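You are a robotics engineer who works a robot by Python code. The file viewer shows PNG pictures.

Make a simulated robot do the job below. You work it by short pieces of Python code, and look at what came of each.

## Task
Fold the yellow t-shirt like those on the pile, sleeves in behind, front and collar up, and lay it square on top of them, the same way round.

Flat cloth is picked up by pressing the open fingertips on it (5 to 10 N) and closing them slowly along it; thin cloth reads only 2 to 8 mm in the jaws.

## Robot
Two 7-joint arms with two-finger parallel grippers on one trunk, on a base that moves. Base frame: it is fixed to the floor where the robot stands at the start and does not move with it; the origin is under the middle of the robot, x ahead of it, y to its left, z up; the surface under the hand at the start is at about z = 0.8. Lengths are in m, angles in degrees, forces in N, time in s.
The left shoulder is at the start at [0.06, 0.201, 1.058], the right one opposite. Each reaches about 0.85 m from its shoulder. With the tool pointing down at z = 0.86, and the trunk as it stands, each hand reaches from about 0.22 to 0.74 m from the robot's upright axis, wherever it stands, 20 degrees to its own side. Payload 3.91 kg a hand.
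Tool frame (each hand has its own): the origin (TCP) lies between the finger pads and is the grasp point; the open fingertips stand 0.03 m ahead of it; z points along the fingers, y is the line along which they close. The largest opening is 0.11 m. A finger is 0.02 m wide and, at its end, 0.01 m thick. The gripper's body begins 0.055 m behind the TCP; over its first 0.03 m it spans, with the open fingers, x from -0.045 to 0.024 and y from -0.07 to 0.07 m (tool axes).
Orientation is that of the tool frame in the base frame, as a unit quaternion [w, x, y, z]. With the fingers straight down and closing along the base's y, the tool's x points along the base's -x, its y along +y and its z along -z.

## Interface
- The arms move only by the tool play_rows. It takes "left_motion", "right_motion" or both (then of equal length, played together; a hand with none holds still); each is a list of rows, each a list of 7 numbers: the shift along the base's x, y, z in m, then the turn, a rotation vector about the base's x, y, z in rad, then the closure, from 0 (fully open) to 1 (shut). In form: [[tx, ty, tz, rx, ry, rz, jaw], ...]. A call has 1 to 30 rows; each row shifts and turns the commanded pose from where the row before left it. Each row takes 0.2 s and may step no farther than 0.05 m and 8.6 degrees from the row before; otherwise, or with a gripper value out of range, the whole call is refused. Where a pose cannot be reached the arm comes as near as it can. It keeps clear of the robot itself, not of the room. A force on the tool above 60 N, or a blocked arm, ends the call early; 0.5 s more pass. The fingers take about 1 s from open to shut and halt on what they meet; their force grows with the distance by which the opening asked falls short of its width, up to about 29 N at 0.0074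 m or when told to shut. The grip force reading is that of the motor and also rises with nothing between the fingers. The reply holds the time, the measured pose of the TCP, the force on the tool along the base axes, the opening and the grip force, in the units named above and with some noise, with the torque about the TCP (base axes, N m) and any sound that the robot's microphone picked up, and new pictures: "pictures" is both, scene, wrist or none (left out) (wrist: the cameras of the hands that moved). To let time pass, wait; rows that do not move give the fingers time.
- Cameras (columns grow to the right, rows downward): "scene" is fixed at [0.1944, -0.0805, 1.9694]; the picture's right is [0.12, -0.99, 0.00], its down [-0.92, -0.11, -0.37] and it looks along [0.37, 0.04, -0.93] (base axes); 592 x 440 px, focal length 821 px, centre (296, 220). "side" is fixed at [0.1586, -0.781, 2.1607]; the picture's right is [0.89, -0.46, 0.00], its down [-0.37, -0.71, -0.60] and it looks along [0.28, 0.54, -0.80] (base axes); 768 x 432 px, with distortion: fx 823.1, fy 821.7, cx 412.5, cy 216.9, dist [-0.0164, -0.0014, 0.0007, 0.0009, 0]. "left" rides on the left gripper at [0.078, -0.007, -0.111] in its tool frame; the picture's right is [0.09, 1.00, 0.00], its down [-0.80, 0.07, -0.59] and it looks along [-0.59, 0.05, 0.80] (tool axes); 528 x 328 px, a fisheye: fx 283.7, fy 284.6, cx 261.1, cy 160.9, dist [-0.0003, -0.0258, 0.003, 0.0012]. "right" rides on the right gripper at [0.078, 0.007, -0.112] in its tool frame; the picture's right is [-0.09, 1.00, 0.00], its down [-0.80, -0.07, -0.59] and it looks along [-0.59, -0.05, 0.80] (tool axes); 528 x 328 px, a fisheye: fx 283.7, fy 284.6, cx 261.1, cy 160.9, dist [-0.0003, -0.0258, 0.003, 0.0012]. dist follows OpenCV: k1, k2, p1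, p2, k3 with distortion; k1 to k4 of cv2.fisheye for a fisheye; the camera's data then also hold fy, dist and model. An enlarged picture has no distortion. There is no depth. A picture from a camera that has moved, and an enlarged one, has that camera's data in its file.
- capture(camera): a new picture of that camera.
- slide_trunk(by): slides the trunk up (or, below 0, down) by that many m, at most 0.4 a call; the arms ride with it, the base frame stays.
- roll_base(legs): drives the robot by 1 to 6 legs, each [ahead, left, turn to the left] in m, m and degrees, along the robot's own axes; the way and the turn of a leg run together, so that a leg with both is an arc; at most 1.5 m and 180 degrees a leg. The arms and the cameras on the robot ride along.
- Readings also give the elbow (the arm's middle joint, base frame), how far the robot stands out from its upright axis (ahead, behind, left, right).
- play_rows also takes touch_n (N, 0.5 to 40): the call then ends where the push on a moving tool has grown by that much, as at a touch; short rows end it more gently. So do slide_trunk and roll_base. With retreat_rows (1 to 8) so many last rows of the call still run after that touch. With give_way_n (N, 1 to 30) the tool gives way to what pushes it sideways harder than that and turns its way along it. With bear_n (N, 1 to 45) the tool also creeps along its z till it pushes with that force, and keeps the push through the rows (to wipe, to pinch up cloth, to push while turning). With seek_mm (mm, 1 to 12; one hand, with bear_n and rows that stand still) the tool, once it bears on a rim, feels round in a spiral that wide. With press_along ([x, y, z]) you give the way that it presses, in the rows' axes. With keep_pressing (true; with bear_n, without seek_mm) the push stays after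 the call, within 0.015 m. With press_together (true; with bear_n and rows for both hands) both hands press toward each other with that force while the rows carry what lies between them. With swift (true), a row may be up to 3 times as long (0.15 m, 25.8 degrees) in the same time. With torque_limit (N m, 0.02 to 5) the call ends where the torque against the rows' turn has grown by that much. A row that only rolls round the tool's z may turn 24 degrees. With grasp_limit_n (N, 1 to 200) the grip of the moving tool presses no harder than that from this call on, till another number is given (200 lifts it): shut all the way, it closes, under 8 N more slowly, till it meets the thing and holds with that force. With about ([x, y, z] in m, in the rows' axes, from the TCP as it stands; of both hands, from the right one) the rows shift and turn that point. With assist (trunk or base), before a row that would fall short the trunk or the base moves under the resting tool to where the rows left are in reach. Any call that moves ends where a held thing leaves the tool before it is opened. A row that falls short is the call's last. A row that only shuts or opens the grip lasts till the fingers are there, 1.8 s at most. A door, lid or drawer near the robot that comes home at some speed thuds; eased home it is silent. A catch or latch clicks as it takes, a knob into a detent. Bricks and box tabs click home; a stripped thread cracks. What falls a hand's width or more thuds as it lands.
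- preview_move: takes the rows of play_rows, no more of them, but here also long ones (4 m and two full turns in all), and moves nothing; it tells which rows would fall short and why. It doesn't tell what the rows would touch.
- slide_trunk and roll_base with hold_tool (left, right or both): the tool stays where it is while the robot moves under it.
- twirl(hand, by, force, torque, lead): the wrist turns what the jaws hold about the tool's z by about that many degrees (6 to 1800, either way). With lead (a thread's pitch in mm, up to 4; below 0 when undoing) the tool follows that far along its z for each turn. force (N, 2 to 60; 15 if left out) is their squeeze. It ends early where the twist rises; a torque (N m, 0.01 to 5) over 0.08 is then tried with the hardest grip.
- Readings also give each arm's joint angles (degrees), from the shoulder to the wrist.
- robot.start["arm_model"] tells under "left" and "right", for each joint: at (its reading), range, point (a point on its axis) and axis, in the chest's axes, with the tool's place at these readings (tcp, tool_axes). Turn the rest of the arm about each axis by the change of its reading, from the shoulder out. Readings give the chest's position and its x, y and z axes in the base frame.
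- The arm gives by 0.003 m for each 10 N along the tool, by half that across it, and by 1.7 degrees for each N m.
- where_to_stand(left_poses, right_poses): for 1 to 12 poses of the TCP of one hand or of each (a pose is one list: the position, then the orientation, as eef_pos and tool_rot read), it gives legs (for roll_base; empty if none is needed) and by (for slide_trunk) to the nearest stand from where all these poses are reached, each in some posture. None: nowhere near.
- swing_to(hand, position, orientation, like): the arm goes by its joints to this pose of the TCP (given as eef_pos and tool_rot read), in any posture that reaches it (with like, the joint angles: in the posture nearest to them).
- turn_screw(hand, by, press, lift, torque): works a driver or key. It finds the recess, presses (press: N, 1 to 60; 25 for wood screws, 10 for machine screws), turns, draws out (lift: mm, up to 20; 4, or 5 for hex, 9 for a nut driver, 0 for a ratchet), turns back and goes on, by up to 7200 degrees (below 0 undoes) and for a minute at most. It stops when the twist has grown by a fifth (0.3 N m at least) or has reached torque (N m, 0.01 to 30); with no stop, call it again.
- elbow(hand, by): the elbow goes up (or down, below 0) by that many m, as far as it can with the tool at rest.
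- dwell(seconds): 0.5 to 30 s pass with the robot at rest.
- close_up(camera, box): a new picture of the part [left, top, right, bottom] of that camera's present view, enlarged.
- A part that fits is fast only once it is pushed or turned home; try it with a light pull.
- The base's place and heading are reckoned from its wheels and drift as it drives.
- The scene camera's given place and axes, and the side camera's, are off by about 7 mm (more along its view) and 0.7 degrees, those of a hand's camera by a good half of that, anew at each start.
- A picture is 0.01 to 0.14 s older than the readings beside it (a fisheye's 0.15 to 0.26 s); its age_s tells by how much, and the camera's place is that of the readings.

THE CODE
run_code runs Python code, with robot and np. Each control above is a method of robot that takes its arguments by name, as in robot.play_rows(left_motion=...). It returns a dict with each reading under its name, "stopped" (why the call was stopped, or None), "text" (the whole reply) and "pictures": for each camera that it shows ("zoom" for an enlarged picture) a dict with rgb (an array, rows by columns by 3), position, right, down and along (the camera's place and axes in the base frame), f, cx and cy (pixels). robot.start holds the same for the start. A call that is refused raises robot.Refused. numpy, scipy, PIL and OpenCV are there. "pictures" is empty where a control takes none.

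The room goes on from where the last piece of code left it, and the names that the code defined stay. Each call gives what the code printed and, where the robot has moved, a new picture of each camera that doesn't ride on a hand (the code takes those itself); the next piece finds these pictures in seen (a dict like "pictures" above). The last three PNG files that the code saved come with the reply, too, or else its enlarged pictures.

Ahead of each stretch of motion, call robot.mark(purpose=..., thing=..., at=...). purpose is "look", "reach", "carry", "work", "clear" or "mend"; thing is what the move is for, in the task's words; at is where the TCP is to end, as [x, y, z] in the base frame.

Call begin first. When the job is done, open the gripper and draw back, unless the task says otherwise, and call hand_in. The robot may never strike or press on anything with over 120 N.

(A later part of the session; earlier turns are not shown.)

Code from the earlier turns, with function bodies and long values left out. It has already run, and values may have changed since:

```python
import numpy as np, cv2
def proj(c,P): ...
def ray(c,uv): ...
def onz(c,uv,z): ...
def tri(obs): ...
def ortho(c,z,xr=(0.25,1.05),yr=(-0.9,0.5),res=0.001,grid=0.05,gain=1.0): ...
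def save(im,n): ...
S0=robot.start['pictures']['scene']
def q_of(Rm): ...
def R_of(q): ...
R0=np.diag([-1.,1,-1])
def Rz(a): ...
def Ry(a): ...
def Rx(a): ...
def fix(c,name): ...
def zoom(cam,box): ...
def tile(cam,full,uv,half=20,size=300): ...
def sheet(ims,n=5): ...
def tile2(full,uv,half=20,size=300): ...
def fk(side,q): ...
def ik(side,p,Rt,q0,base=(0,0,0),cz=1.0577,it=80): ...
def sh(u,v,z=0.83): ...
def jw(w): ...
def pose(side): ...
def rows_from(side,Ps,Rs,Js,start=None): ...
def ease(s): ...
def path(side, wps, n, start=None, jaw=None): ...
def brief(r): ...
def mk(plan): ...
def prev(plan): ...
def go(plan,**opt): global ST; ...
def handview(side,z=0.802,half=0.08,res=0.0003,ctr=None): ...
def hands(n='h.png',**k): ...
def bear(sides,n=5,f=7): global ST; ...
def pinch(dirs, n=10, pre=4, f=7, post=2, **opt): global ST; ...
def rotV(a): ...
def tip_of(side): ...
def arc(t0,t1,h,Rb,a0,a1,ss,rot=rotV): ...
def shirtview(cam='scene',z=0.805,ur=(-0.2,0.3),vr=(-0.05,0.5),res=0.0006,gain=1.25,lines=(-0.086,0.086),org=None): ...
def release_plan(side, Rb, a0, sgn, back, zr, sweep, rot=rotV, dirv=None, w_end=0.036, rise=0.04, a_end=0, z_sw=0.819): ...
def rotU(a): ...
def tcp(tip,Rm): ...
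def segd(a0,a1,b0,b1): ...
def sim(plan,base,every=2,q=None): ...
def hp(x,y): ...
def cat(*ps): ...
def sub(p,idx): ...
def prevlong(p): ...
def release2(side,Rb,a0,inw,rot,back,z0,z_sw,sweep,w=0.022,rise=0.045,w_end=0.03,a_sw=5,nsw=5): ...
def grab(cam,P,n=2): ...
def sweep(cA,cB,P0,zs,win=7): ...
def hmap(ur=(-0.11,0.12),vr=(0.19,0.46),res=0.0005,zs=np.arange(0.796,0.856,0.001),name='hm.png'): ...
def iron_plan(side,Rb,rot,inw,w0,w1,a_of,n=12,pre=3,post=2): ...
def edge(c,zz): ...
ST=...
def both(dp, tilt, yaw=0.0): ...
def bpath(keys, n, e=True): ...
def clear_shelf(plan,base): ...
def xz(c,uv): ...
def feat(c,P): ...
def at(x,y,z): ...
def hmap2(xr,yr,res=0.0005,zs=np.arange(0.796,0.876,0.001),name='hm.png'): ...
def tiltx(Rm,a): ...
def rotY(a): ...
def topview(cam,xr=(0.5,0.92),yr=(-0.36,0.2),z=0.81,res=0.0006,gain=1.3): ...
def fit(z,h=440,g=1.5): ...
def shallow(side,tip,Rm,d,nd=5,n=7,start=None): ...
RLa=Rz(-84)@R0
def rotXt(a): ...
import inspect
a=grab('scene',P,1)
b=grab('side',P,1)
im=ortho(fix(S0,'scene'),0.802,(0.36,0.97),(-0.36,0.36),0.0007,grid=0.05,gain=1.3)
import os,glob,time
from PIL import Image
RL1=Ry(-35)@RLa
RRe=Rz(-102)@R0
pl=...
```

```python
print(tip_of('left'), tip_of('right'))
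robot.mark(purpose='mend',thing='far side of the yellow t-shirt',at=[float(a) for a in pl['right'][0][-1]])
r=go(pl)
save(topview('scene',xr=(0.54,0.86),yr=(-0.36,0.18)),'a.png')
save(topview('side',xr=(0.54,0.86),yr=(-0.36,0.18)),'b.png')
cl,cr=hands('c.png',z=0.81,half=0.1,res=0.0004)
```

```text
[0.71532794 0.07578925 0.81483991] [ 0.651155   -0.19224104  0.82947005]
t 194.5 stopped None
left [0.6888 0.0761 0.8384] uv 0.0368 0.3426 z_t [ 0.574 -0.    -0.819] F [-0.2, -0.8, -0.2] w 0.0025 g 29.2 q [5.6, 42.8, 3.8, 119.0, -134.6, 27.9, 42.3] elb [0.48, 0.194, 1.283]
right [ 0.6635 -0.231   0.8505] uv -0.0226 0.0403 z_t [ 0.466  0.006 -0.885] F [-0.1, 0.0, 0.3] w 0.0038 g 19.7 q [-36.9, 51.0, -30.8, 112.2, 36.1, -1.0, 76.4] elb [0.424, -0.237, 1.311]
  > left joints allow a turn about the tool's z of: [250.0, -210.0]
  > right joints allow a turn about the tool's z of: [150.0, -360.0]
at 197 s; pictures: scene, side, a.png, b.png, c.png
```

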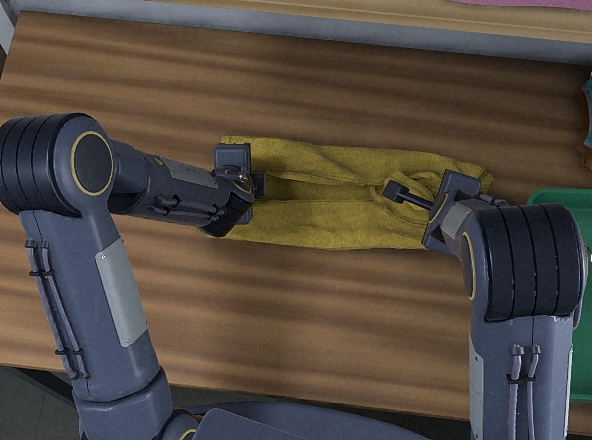

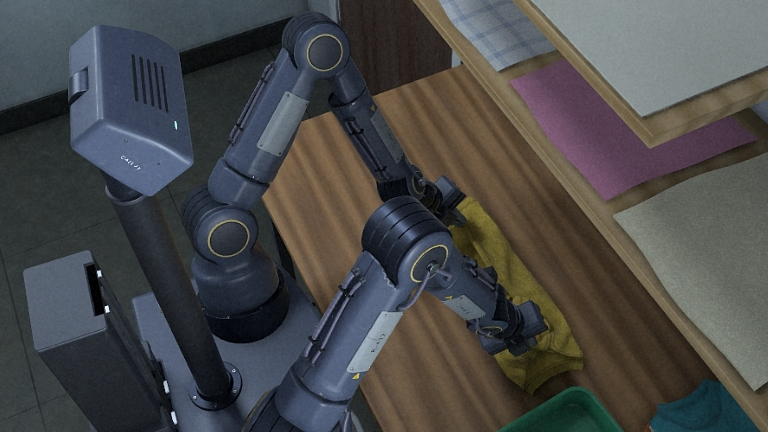

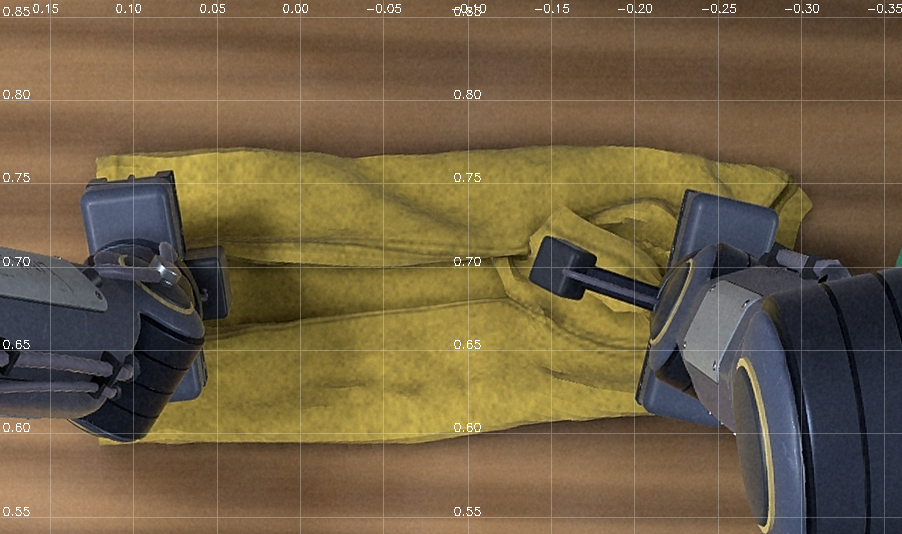

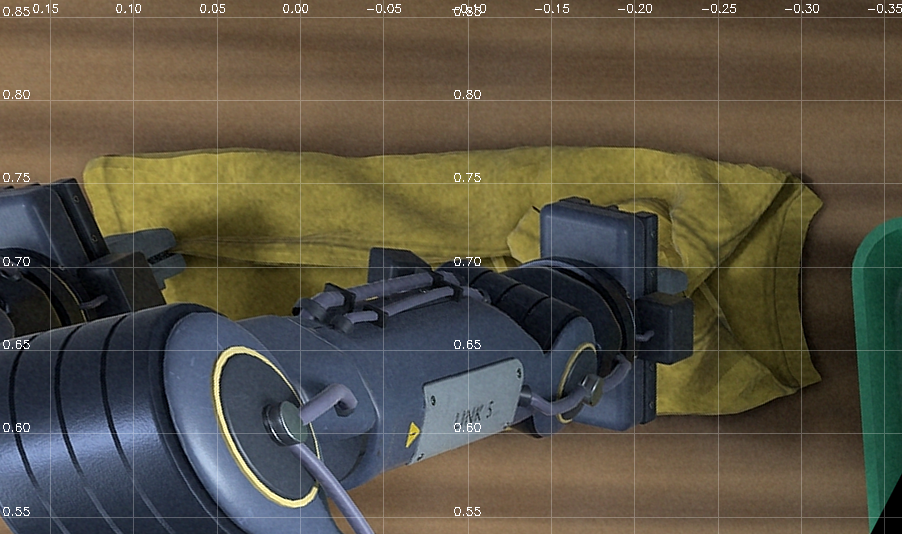

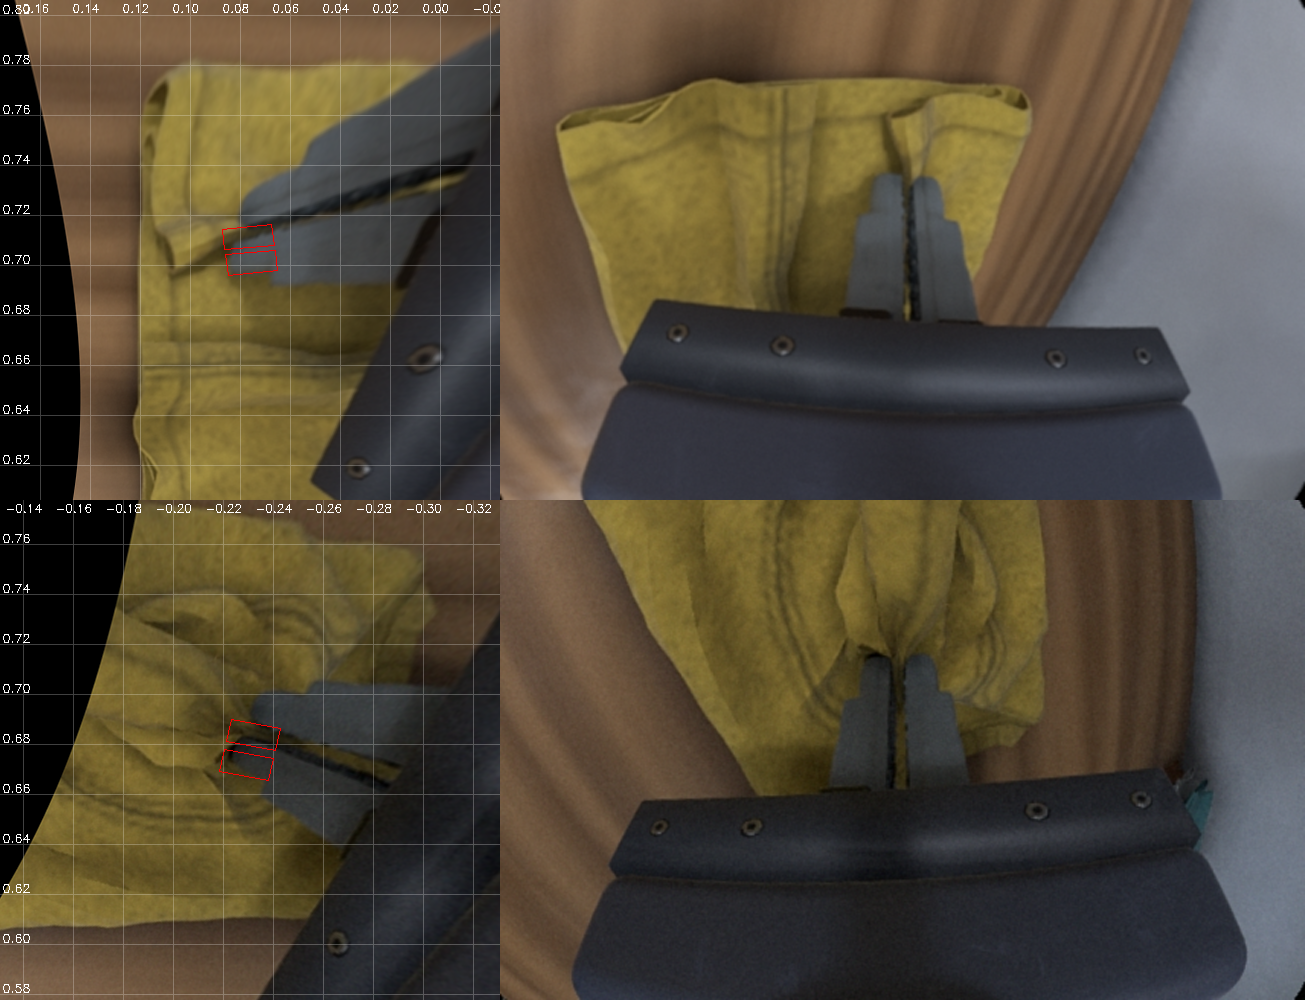

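```python
rn=lambda a:Ry(-a)
inw=np.array([-1.,0,0])
pl={'left':release2('left',RLa,35,inw,rn,0.003,0.822,0.815,0.02),
    'right':release2('right',RRe,28,inw,rn,0.0,0.835,0.836,0.018,w=0.026)}
# carry on upward, clear of the cloth
tail={}
for s,d in (('left',[-0.01,0.0,0.03]),('right',[-0.035,-0.01,0.035])):
    P,Rr_,J=pl[s]; tail[s]=(np.array([P[-1]+np.array(d)*k for k in (0.55,0.88,1)]),np.array([Rr_[-1]]*3),[J[-1]]*3)
pl=cat(pl,tail)
for s in pl:
    P,Rr_,J=pl[s]
    low=[(p+0.03*Q[:,2])[2]-abs(Q[2,1])*((1-j)*0.11/2+0.01) for p,Q,j in zip(P,Rr_,J)]
    print(s,np.round(low,3),np.round(P[-1],3))
robot.mark(purpose='clear',thing='far side of the yellow t-shirt',at=[float(a) for a in pl['right'][0][-1]])
r=go(pl)
save(topview('scene',xr=(0.54,0.86),yr=(-0.36,0.18)),'a.png')
save(topview('side',xr=(0.54,0.86),yr=(-0.36,0.18)),'b.png')
a,cl=handview('left',z=0.81,half=0.1,res=0.0004,ctr=[0.69,0.06]); b,cr=handview('right',z=0.82,half=0.1,res=0.0004,ctr=[0.69,-0.2]); save(np.vstack([a,b]),'c.png')
```

```text
left [0.808 0.807 0.803 0.804 0.806 0.808 0.808 0.809 0.81  0.812 0.812 0.833
 0.86  0.876 0.886 0.89 ] [0.651 0.075 0.92 ]
right [0.819 0.818 0.814 0.818 0.82  0.822 0.825 0.828 0.831 0.833 0.833 0.854
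 0.881 0.9   0.912 0.916] [ 0.597 -0.238  0.946]
t 201.4 stopped None
left [0.6516 0.0754 0.9204] uv -0.0002 0.3461 z_t [ 0.004 -0.004 -1.   ] F [-0.3, -0.3, -0.6] w 0.0302 g 0.1 q [9.5, 33.9, 16.6, 101.5, -37.2, 53.3, -50.1] elb [0.44, 0.217, 1.311]
right [ 0.5955 -0.238   0.9455] uv -0.0909 0.0409 z_t [ 0.008 -0.004 -1.   ] F [0.0, -0.2, -0.1] w 0.0298 g 0.0 q [-58.5, 48.8, -59.8, 104.5, 26.5, 51.8, 88.1] elb [0.352, -0.178, 1.342]
  > left joints allow a turn about the tool's z of: [140.0, -290.0]
  > right joints allow a turn about the tool's z of: [110.0, -320.0]
Traceback (most recent call last):
  File "code64", line 18, in <module>
    a,cl=handview('left',z=0.81,half=0.1,res=0.0004,ctr=[0.69,0.06]); b,cr=handview('right',z=0.82,half=0.1,res=0.0004,ctr=[0.69,-0.2]); save(np.vstack([a,b]),'c.png')
                                                                                                                                              ~~~~~~~~~^^^^^^^
ValueError: all the input array dimensions except for the concatenation axis must match exactly, but along dimension 1, the array at index 0 has size 1305 and the array at index 1 has size 1306
at 201 s; pictures: scene, side, a.png, b.png
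```

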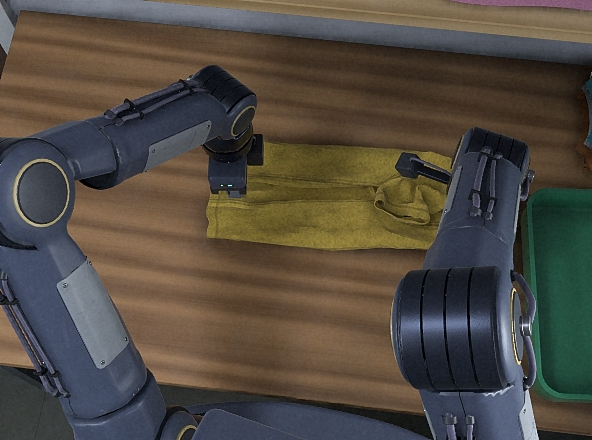

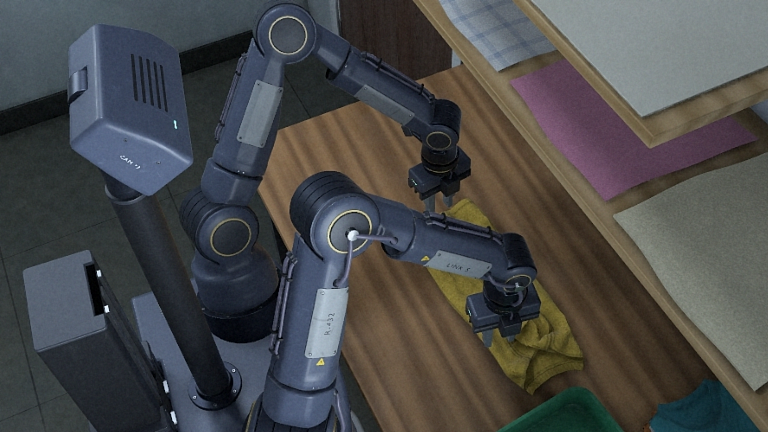

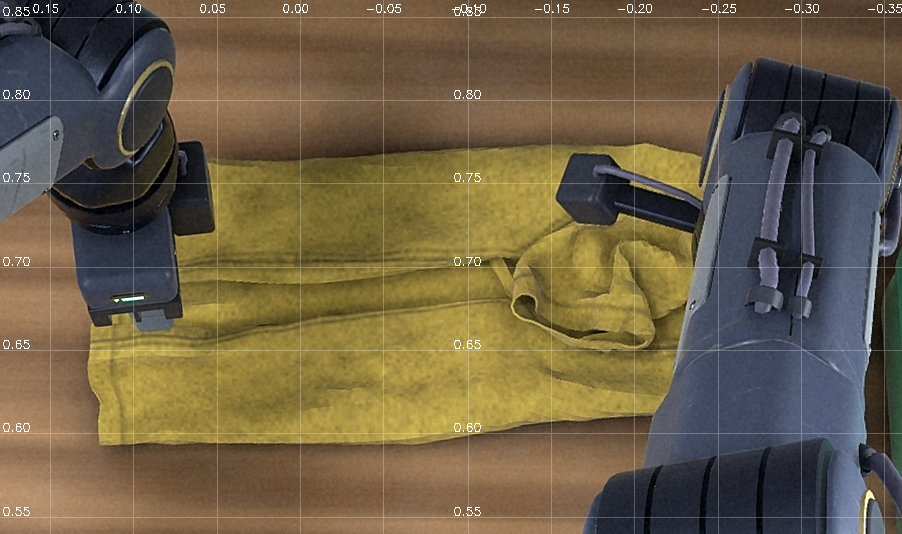

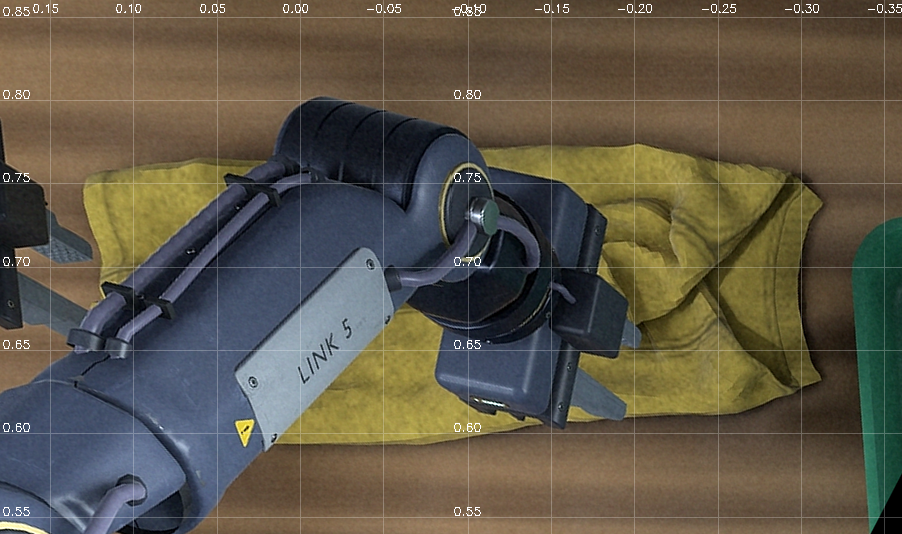

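```python
def vs(*ims):
    w=min(i.shape[1] for i in ims); return np.vstack([i[:,:w] for i in ims])
def hs(*ims):
    h=min(i.shape[0] for i in ims); return np.hstack([i[:h] for i in ims])
a,cl=handview('left',z=0.81,half=0.11,res=0.0004,ctr=[0.68,0.05]); b,cr=handview('right',z=0.82,half=0.11,res=0.0004,ctr=[0.69,-0.2]); save(vs(a,b),'c.png')
t=proj(cr,np.array([[x,y,0.82] for x in (0.6,0.78) for y in (-0.1,-0.31)])); box=[max(0,t[:,0].min()),max(0,t[:,1].min()),min(528,t[:,0].max()),min(328,t[:,1].max())]
zr=zoom('right',box); save(cv2.resize(np.uint8(np.clip(zr['rgb']*1.3,0,255)),None,fx=2,fy=2,interpolation=cv2.INTER_CUBIC),'b.png')
a=grab('scene',np.array([[x,y,0.82] for x in (0.6,0.78) for y in (-0.08,-0.25)]),1)
save(cv2.resize(np.uint8(np.clip(a['rgb']*1.4,0,255)),None,fx=2,fy=2,interpolation=cv2.INTER_CUBIC),'a.png')
```

```text
at 201 s; pictures: c.png, b.png, a.png
```

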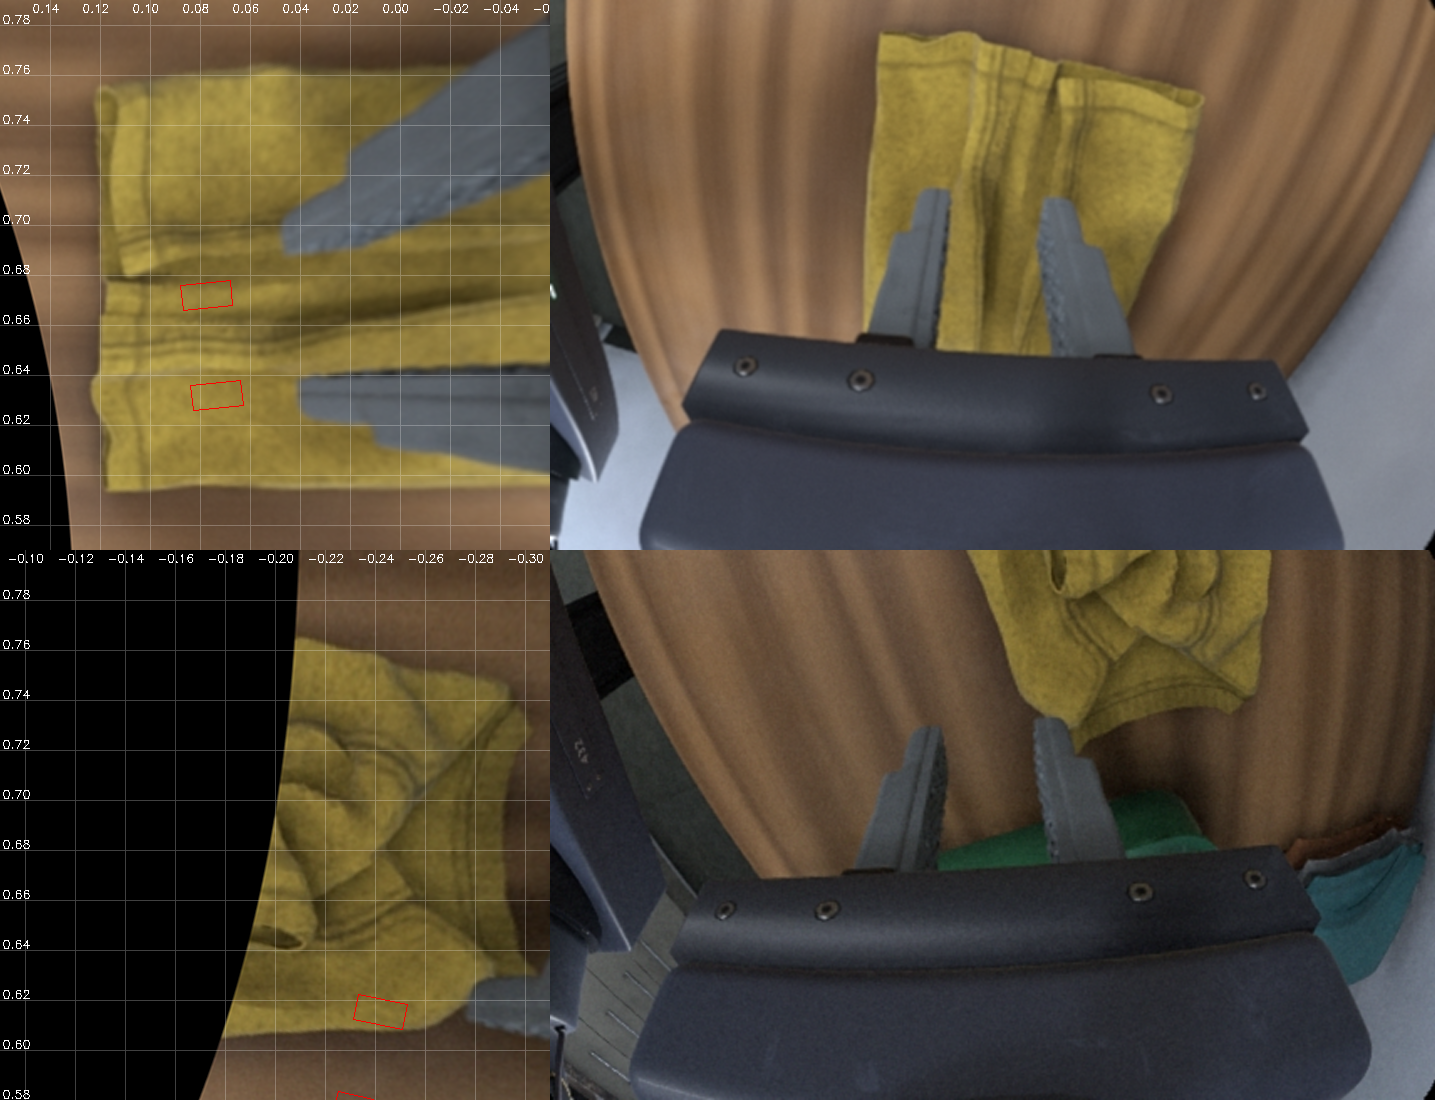

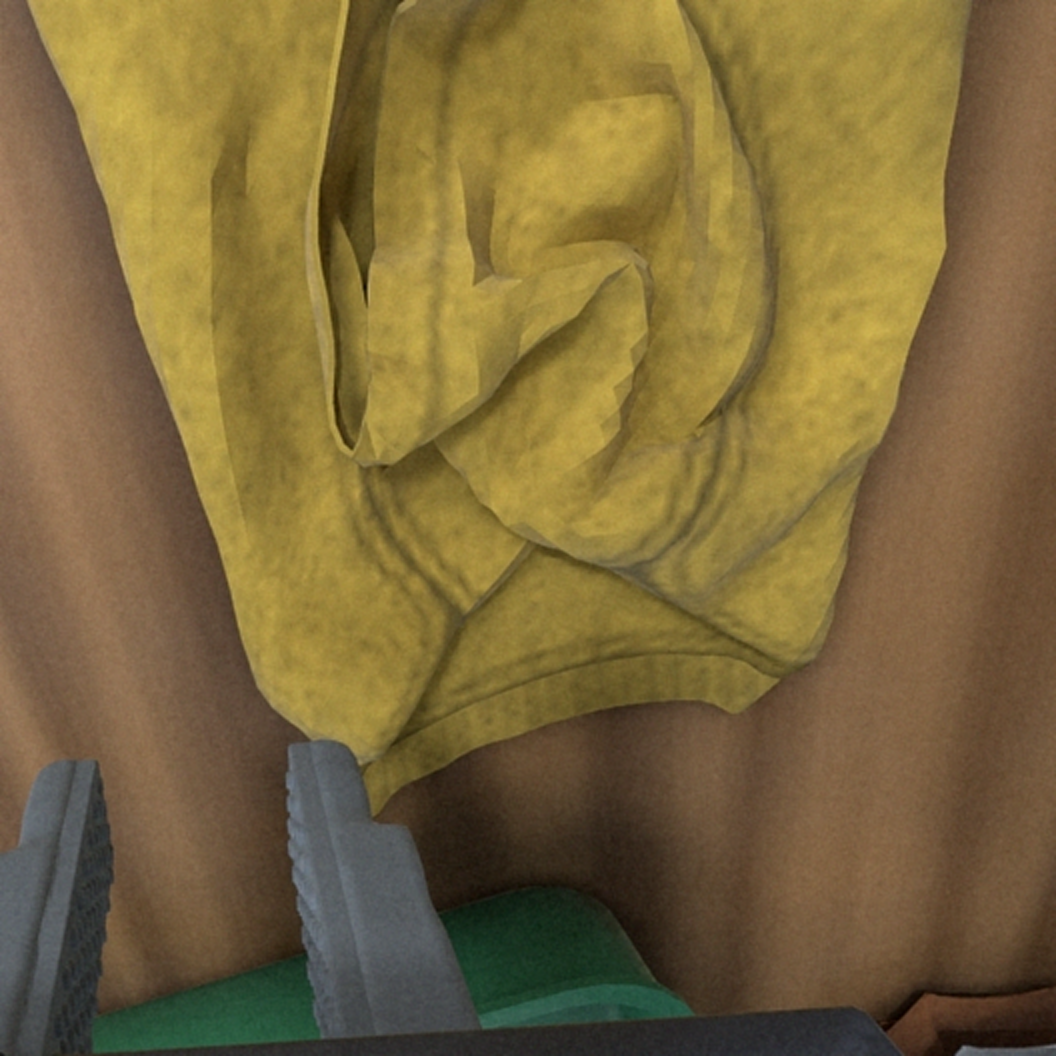

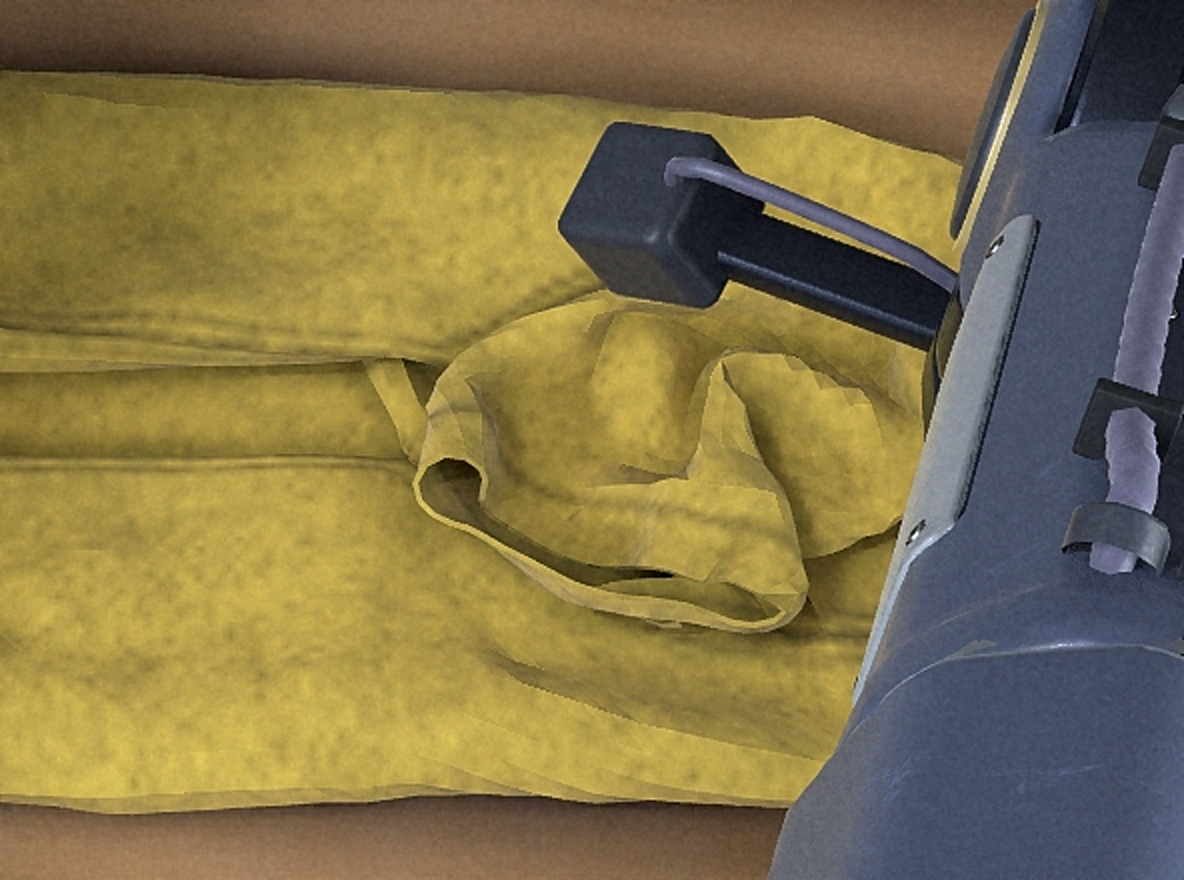

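```python
zrf=fix(zr,'right')
k=zr['rgb'].shape
print(k,a['rgb'].shape)
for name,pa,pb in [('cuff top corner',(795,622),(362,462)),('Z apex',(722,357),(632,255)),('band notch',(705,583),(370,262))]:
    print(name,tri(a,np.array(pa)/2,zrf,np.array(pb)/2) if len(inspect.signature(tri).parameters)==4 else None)
xr=(0.6,0.78);yr=(-0.3,-0.1);res=0.0005; zs=np.arange(0.796,0.876,0.001)
xs=np.arange(xr[1],xr[0],-res); ys=np.arange(yr[1],yr[0],-res)
A,B=np.meshgrid(xs,ys,indexing='ij'); P0=np.stack([A,B,np.zeros_like(A)],-1)
cB=dict(zrf,rgb=np.float32(zrf['rgb']))
Z,C=sweep(a,cB,P0,zs)
tex=ortho(dict(a,rgb=np.uint8(a['rgb'])),0.83,xr,yr,res,grid=0.02,gain=1.5)
col=cv2.applyColorMap(np.uint8((Z-zs[0])/(zs[-1]-zs[0])*255),cv2.COLORMAP_JET)[...,::-1].copy(); col[C<0.3]//=4
for i in range(10,len(xs),20):
    for j in range(10,len(ys),20):
        if C[i,j]>0.4: cv2.putText(col,'%d'%round((Z[i,j]-0.8)*1000),(j-6,i+3),0,0.3,(0,0,0),1)
save(cv2.resize(hs(tex,col),None,fx=1.8,fy=1.8,interpolation=cv2.INTER_CUBIC),'hm.png')
```

```text
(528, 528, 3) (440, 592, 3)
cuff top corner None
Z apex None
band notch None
at 201 s; pictures: hm.png
```

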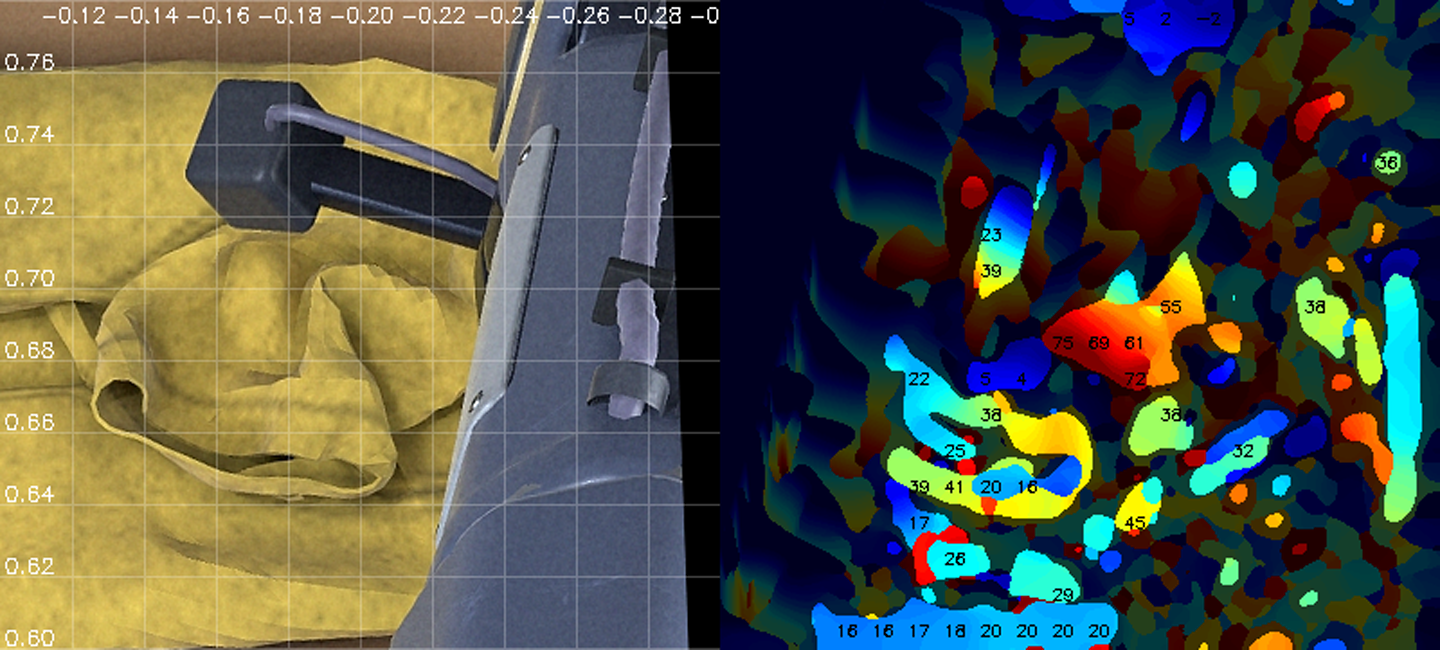

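```python
for name,pa,pb in [('cuff top corner',(800,615),(368,463)),('Z apex',(722,357),(632,255)),('band notch',(705,583),(370,262)),('mouth end',(783,617),(352,452)),('inner notch',(690,478),(490,280))]:
    p,e=tri([(a,np.array(pa)/2),(zrf,np.array(pb)/2)]); print(name,np.round(p,4),e)
```

```text
cuff top corner [ 0.643  -0.2092  0.842 ] [array([ 4.1, -1.3]), array([-2.3, -3.9])]
Z apex [ 0.6812 -0.1848  0.8829] [array([ 2.9, -0.9]), array([-1.7, -4. ])]
band notch [ 0.6507 -0.1832  0.8346] [array([-11.4,  -2.5]), array([ 0.8, 15.3])]
mouth end [ 0.6397 -0.205   0.8479] [array([ 4.1, -1.1]), array([-2.2, -4.1])]
inner notch [ 0.6709 -0.1849  0.8419] [array([ 5.3, -0.2]), array([-1.3, -6.8])]
at 201 s; pictures: none, as the robot has not moved
```

```python
Rg=Rz(-96)@R0
g=tcp([0.645,-0.193,0.872],Rg)
pl={'right':path('right',[(0.6,g+[-0.012,-0.010,0.018],Rg,jw(0.038)),(1,g,Rg,jw(0.038))],7)}
robot.mark(purpose='mend',thing='far sleeve of the yellow t-shirt',at=[float(v) for v in g])
r=go(pl)
b,cr=handview('right',z=0.845,half=0.07,res=0.00025); save(b,'c.png')
zr2=zoom('right',[170,0,400,230]); save(cv2.resize(np.uint8(np.clip(zr2['rgb']*1.3,0,255)),None,fx=2,fy=2,interpolation=cv2.INTER_CUBIC),'b.png')
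```

```text
t 203.3 stopped None
left [0.6517 0.0755 0.9201] uv -0.0001 0.3462 z_t [ 0.006 -0.005 -1.   ] F [-0.3, -0.3, -0.6] w 0.0302 g 0.0 q [9.5, 33.9, 16.6, 101.5, -37.2, 53.3, -50.0] elb [0.44, 0.217, 1.311]
right [ 0.6458 -0.1931  0.9026] uv -0.0359 0.0799 z_t [-0.003  0.    -1.   ] F [-0.2, -0.3, 0.0] w 0.0378 g 0.2 q [-51.9, 59.0, -51.5, 92.6, 29.6, 52.2, 87.2] elb [0.4, -0.155, 1.3]
  > right joints allow a turn about the tool's z of: [110.0, -320.0]
at 203 s; pictures: scene, side, c.png, b.png
```

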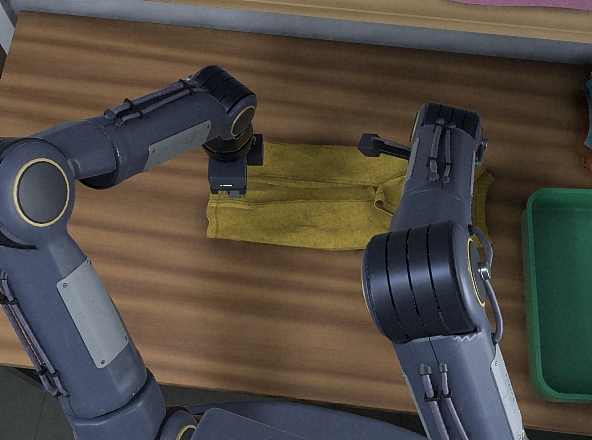

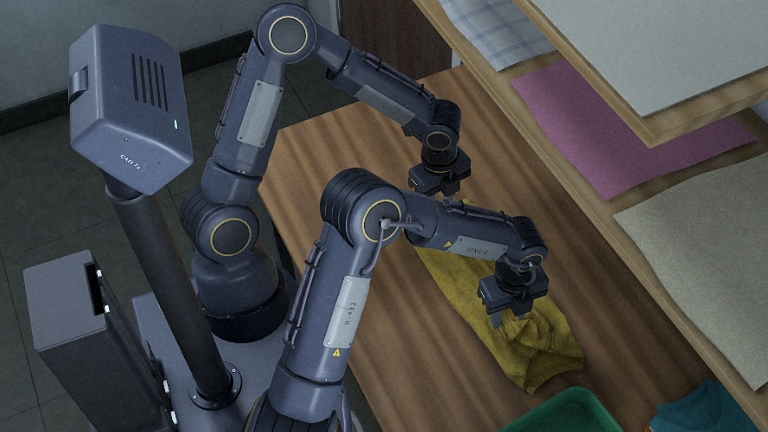

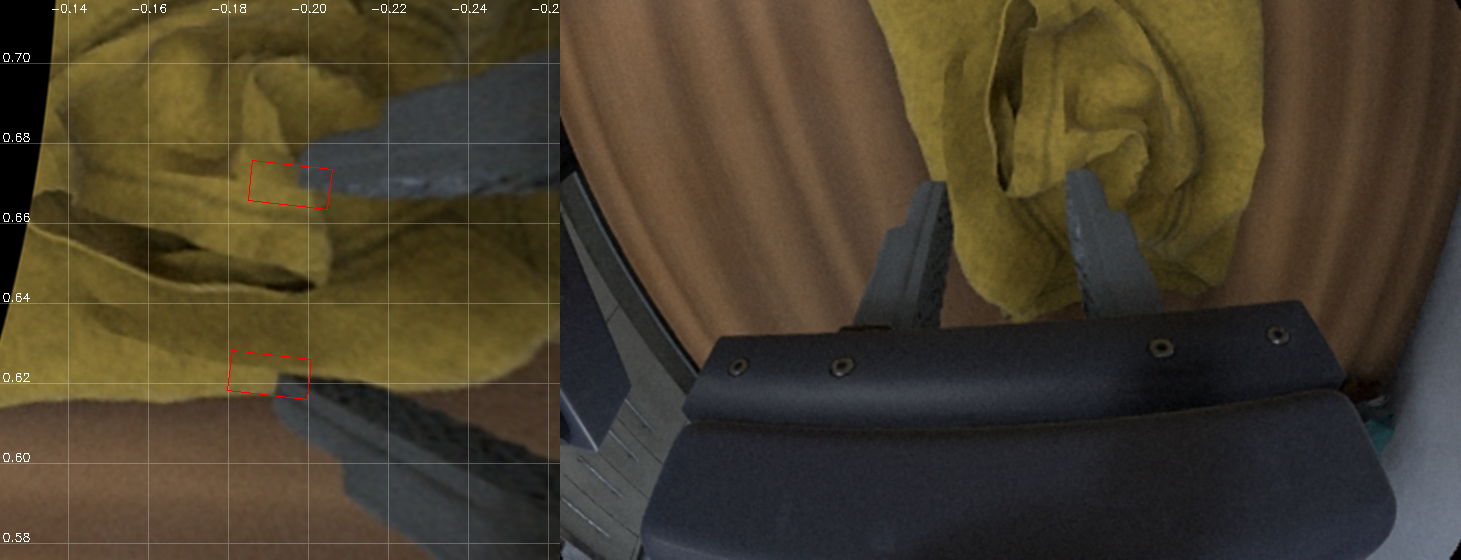

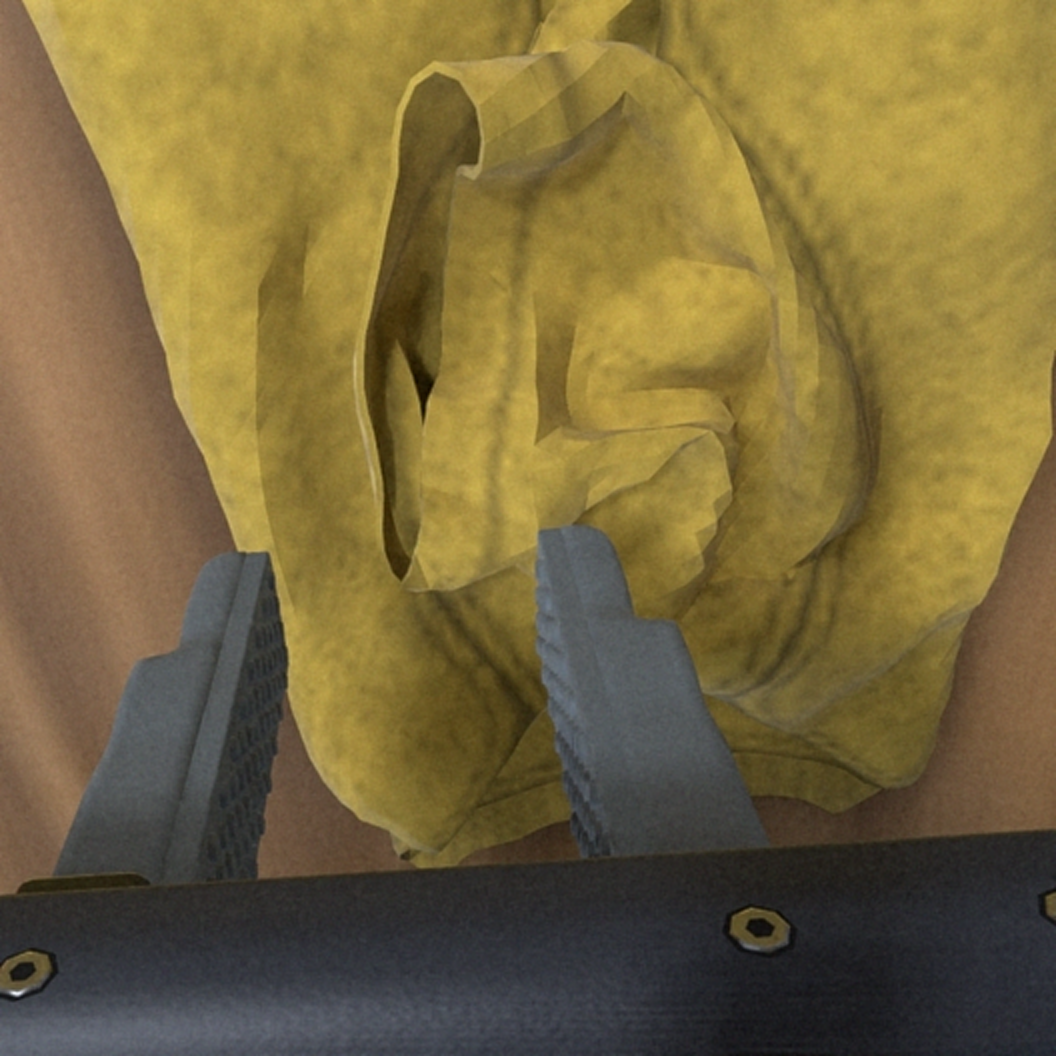

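```python
zr2f=fix(zr2,'right')
for name,pa,pb in [('mouth corner',(352,452),(403,582)),('Z apex',(632,258),(713,432)),('lip',(310,215),(357,365)),('bottom notch',(403,8),(470,172))]:
    p,e=tri([(zrf,np.array(pa)/2),(zr2f,np.array(pb)/2)]); print(name,np.round(p,4),e)
for name,pa,pb in [('mouth corner',(790,612),(403,582)),('Z apex',(722,357),(713,432)),('bottom notch',(484,500),(470,172)),('bottom loop',(420,480),(432,68))]:
    p,e=tri([(a,np.array(pa)/2),(zr2f,np.array(pb)/2)]); print('scene',name,np.round(p,4),e)
Z,C=sweep(dict(zrf,rgb=np.float32(zrf['rgb'])),dict(zr2f,rgb=np.float32(zr2f['rgb'])),P0,zs,win=5)
tex=ortho(zr2f,0.835,xr,yr,res,grid=0.02,gain=1.5)
col=cv2.applyColorMap(np.uint8((Z-zs[0])/(zs[-1]-zs[0])*255),cv2.COLORMAP_JET)[...,::-1].copy(); col[C<0.3]//=4
for i in range(10,len(xs),20):
    for j in range(10,len(ys),20):
        if C[i,j]>0.4: cv2.putText(col,'%d'%round((Z[i,j]-0.8)*1000),(j-6,i+3),0,0.3,(0,0,0),1)
save(cv2.resize(hs(tex,col),None,fx=1.8,fy=1.8,interpolation=cv2.INTER_CUBIC),'hm.png')
```

```text
mouth corner [ 0.6428 -0.2109  0.8292] [array([1.3, 0.5]), array([-1.4, -0.7])]
Z apex [ 0.7029 -0.1937  0.8266] [array([1.8, 0.4]), array([-1.8, -0.7])]
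lip [ 0.643  -0.1686  0.8303] [array([1.8, 0.9]), array([-2. , -1.1])]
bottom notch [ 0.6666 -0.145   0.8212] [array([2.2, 1.2]), array([-2.4, -1.4])]
scene mouth corner [ 0.644  -0.206   0.8391] [array([ 0.6, -0.5]), array([-0.6, -0.6])]
scene Z apex [ 0.6999 -0.188   0.8411] [array([ 0.7, -0.9]), array([-1.1, -0.7])]
scene bottom notch [ 0.6666 -0.1425  0.8292] [array([ 4.5, -0.8]), array([-2.3, -6.5])]
scene bottom loop [ 0.6634 -0.1276  0.8432] [array([ 3.5, -0. ]), array([-1.3, -6.2])]
at 203 s; pictures: hm.png
```

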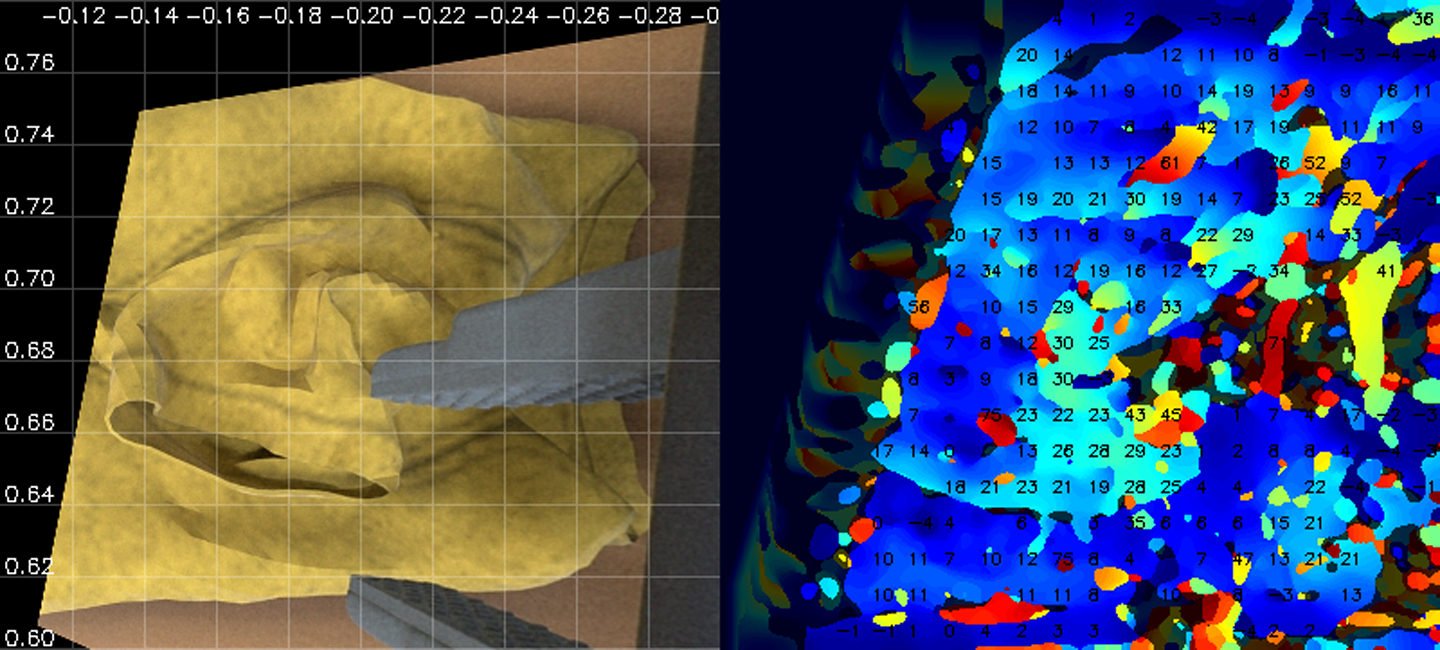

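```python
pl={'right':shallow('right',[0.649,-0.194,0.821],Rg,[-0.002,0,0],nd=4,n=6)['right']}
robot.mark(purpose='mend',thing='far sleeve of the yellow t-shirt',at=[float(v) for v in pl['right'][0][-1]])
r=go(pl)
zr3=zoom('right',[150,0,400,250]); save(cv2.resize(np.uint8(np.clip(zr3['rgb']*1.3,0,255)),None,fx=1.6,fy=1.6,interpolation=cv2.INTER_CUBIC),'b.png')
b=grab('side',np.array([[x,y,0.81] for x in (0.6,0.79) for y in (-0.08,-0.32)]),1); save(cv2.resize(np.uint8(np.clip(b['rgb']*1.4,0,255)),None,fx=1.5,fy=1.5,interpolation=cv2.INTER_CUBIC),'c.png')
```

```text
t 207.5 stopped None
left [0.6517 0.0755 0.9201] uv -0.0001 0.3462 z_t [ 0.004 -0.004 -1.   ] F [-0.2, -0.3, -0.5] w 0.0302 g 0.0 q [9.5, 33.9, 16.6, 101.5, -37.2, 53.3, -50.0] elb [0.44, 0.217, 1.311]
right [ 0.6467 -0.1936  0.8512] uv -0.0351 0.0793 z_t [-0.    -0.006 -1.   ] F [0.3, -0.3, 0.3] w 0.0038 g 29.0 q [-47.9, 63.9, -47.4, 93.0, 32.0, 45.7, 85.0] elb [0.425, -0.151, 1.275]
  > right joints allow a turn about the tool's z of: [110.0, -320.0]
at 208 s; pictures: scene, side, b.png, c.png
```

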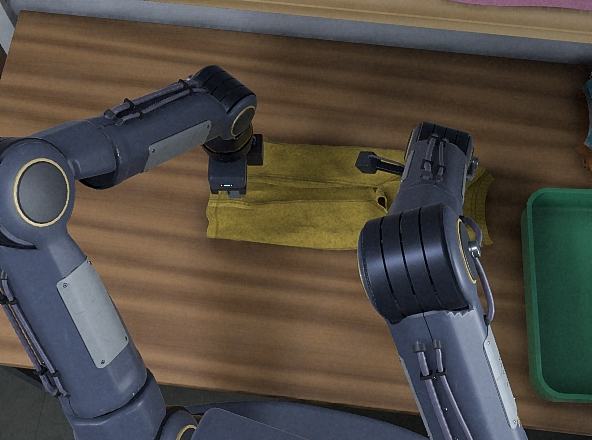

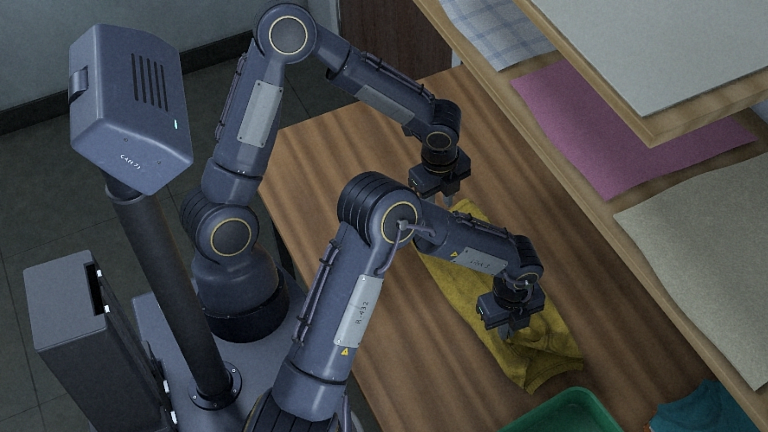

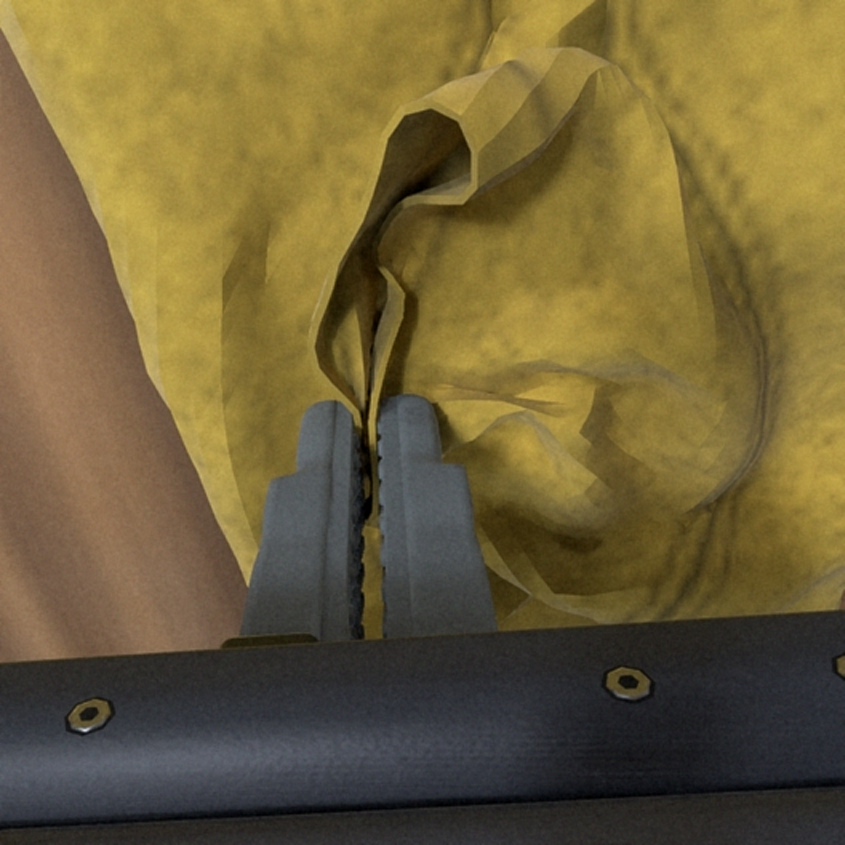

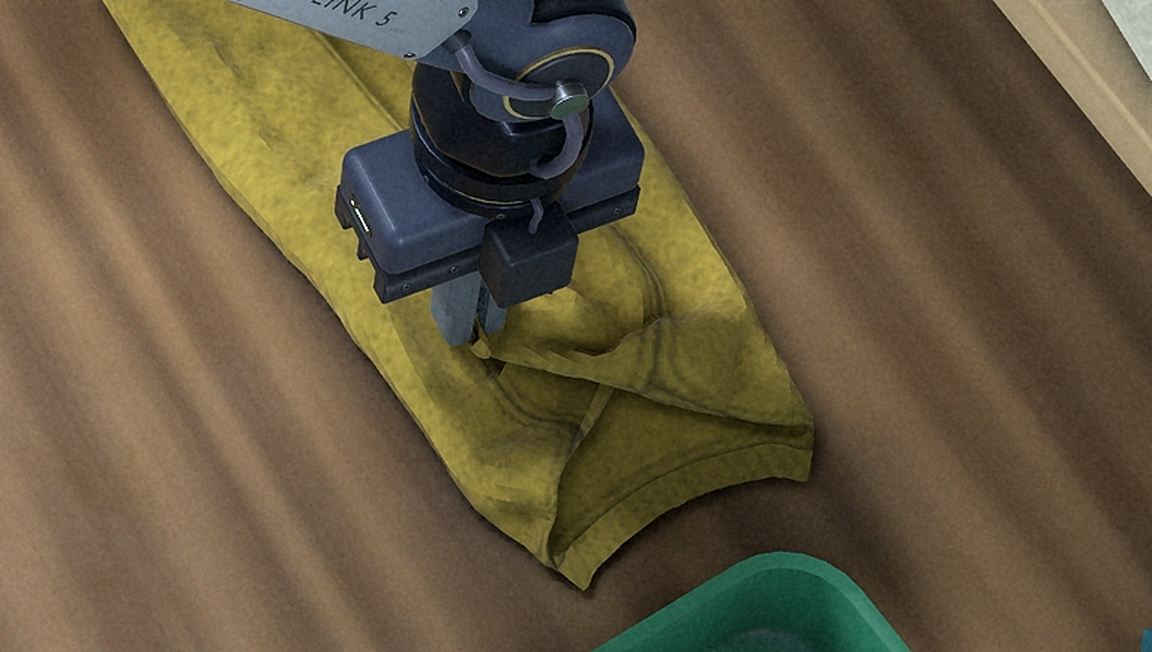

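```python
b=grab('side',np.array([[x,y,0.82] for x in (0.63,0.72) for y in (-0.17,-0.26)]),3); save(cv2.resize(np.uint8(np.clip(b['rgb']*1.9,0,255)),None,fx=2,fy=2,interpolation=cv2.INTER_CUBIC),'c.png')
zr4=zoom('right',[215,60,335,180]); save(cv2.resize(np.uint8(np.clip(zr4['rgb']*1.4,0,255)),None,fx=2,fy=2,interpolation=cv2.INTER_CUBIC),'b.png')
```

```text
at 208 s; pictures: c.png, b.png
```

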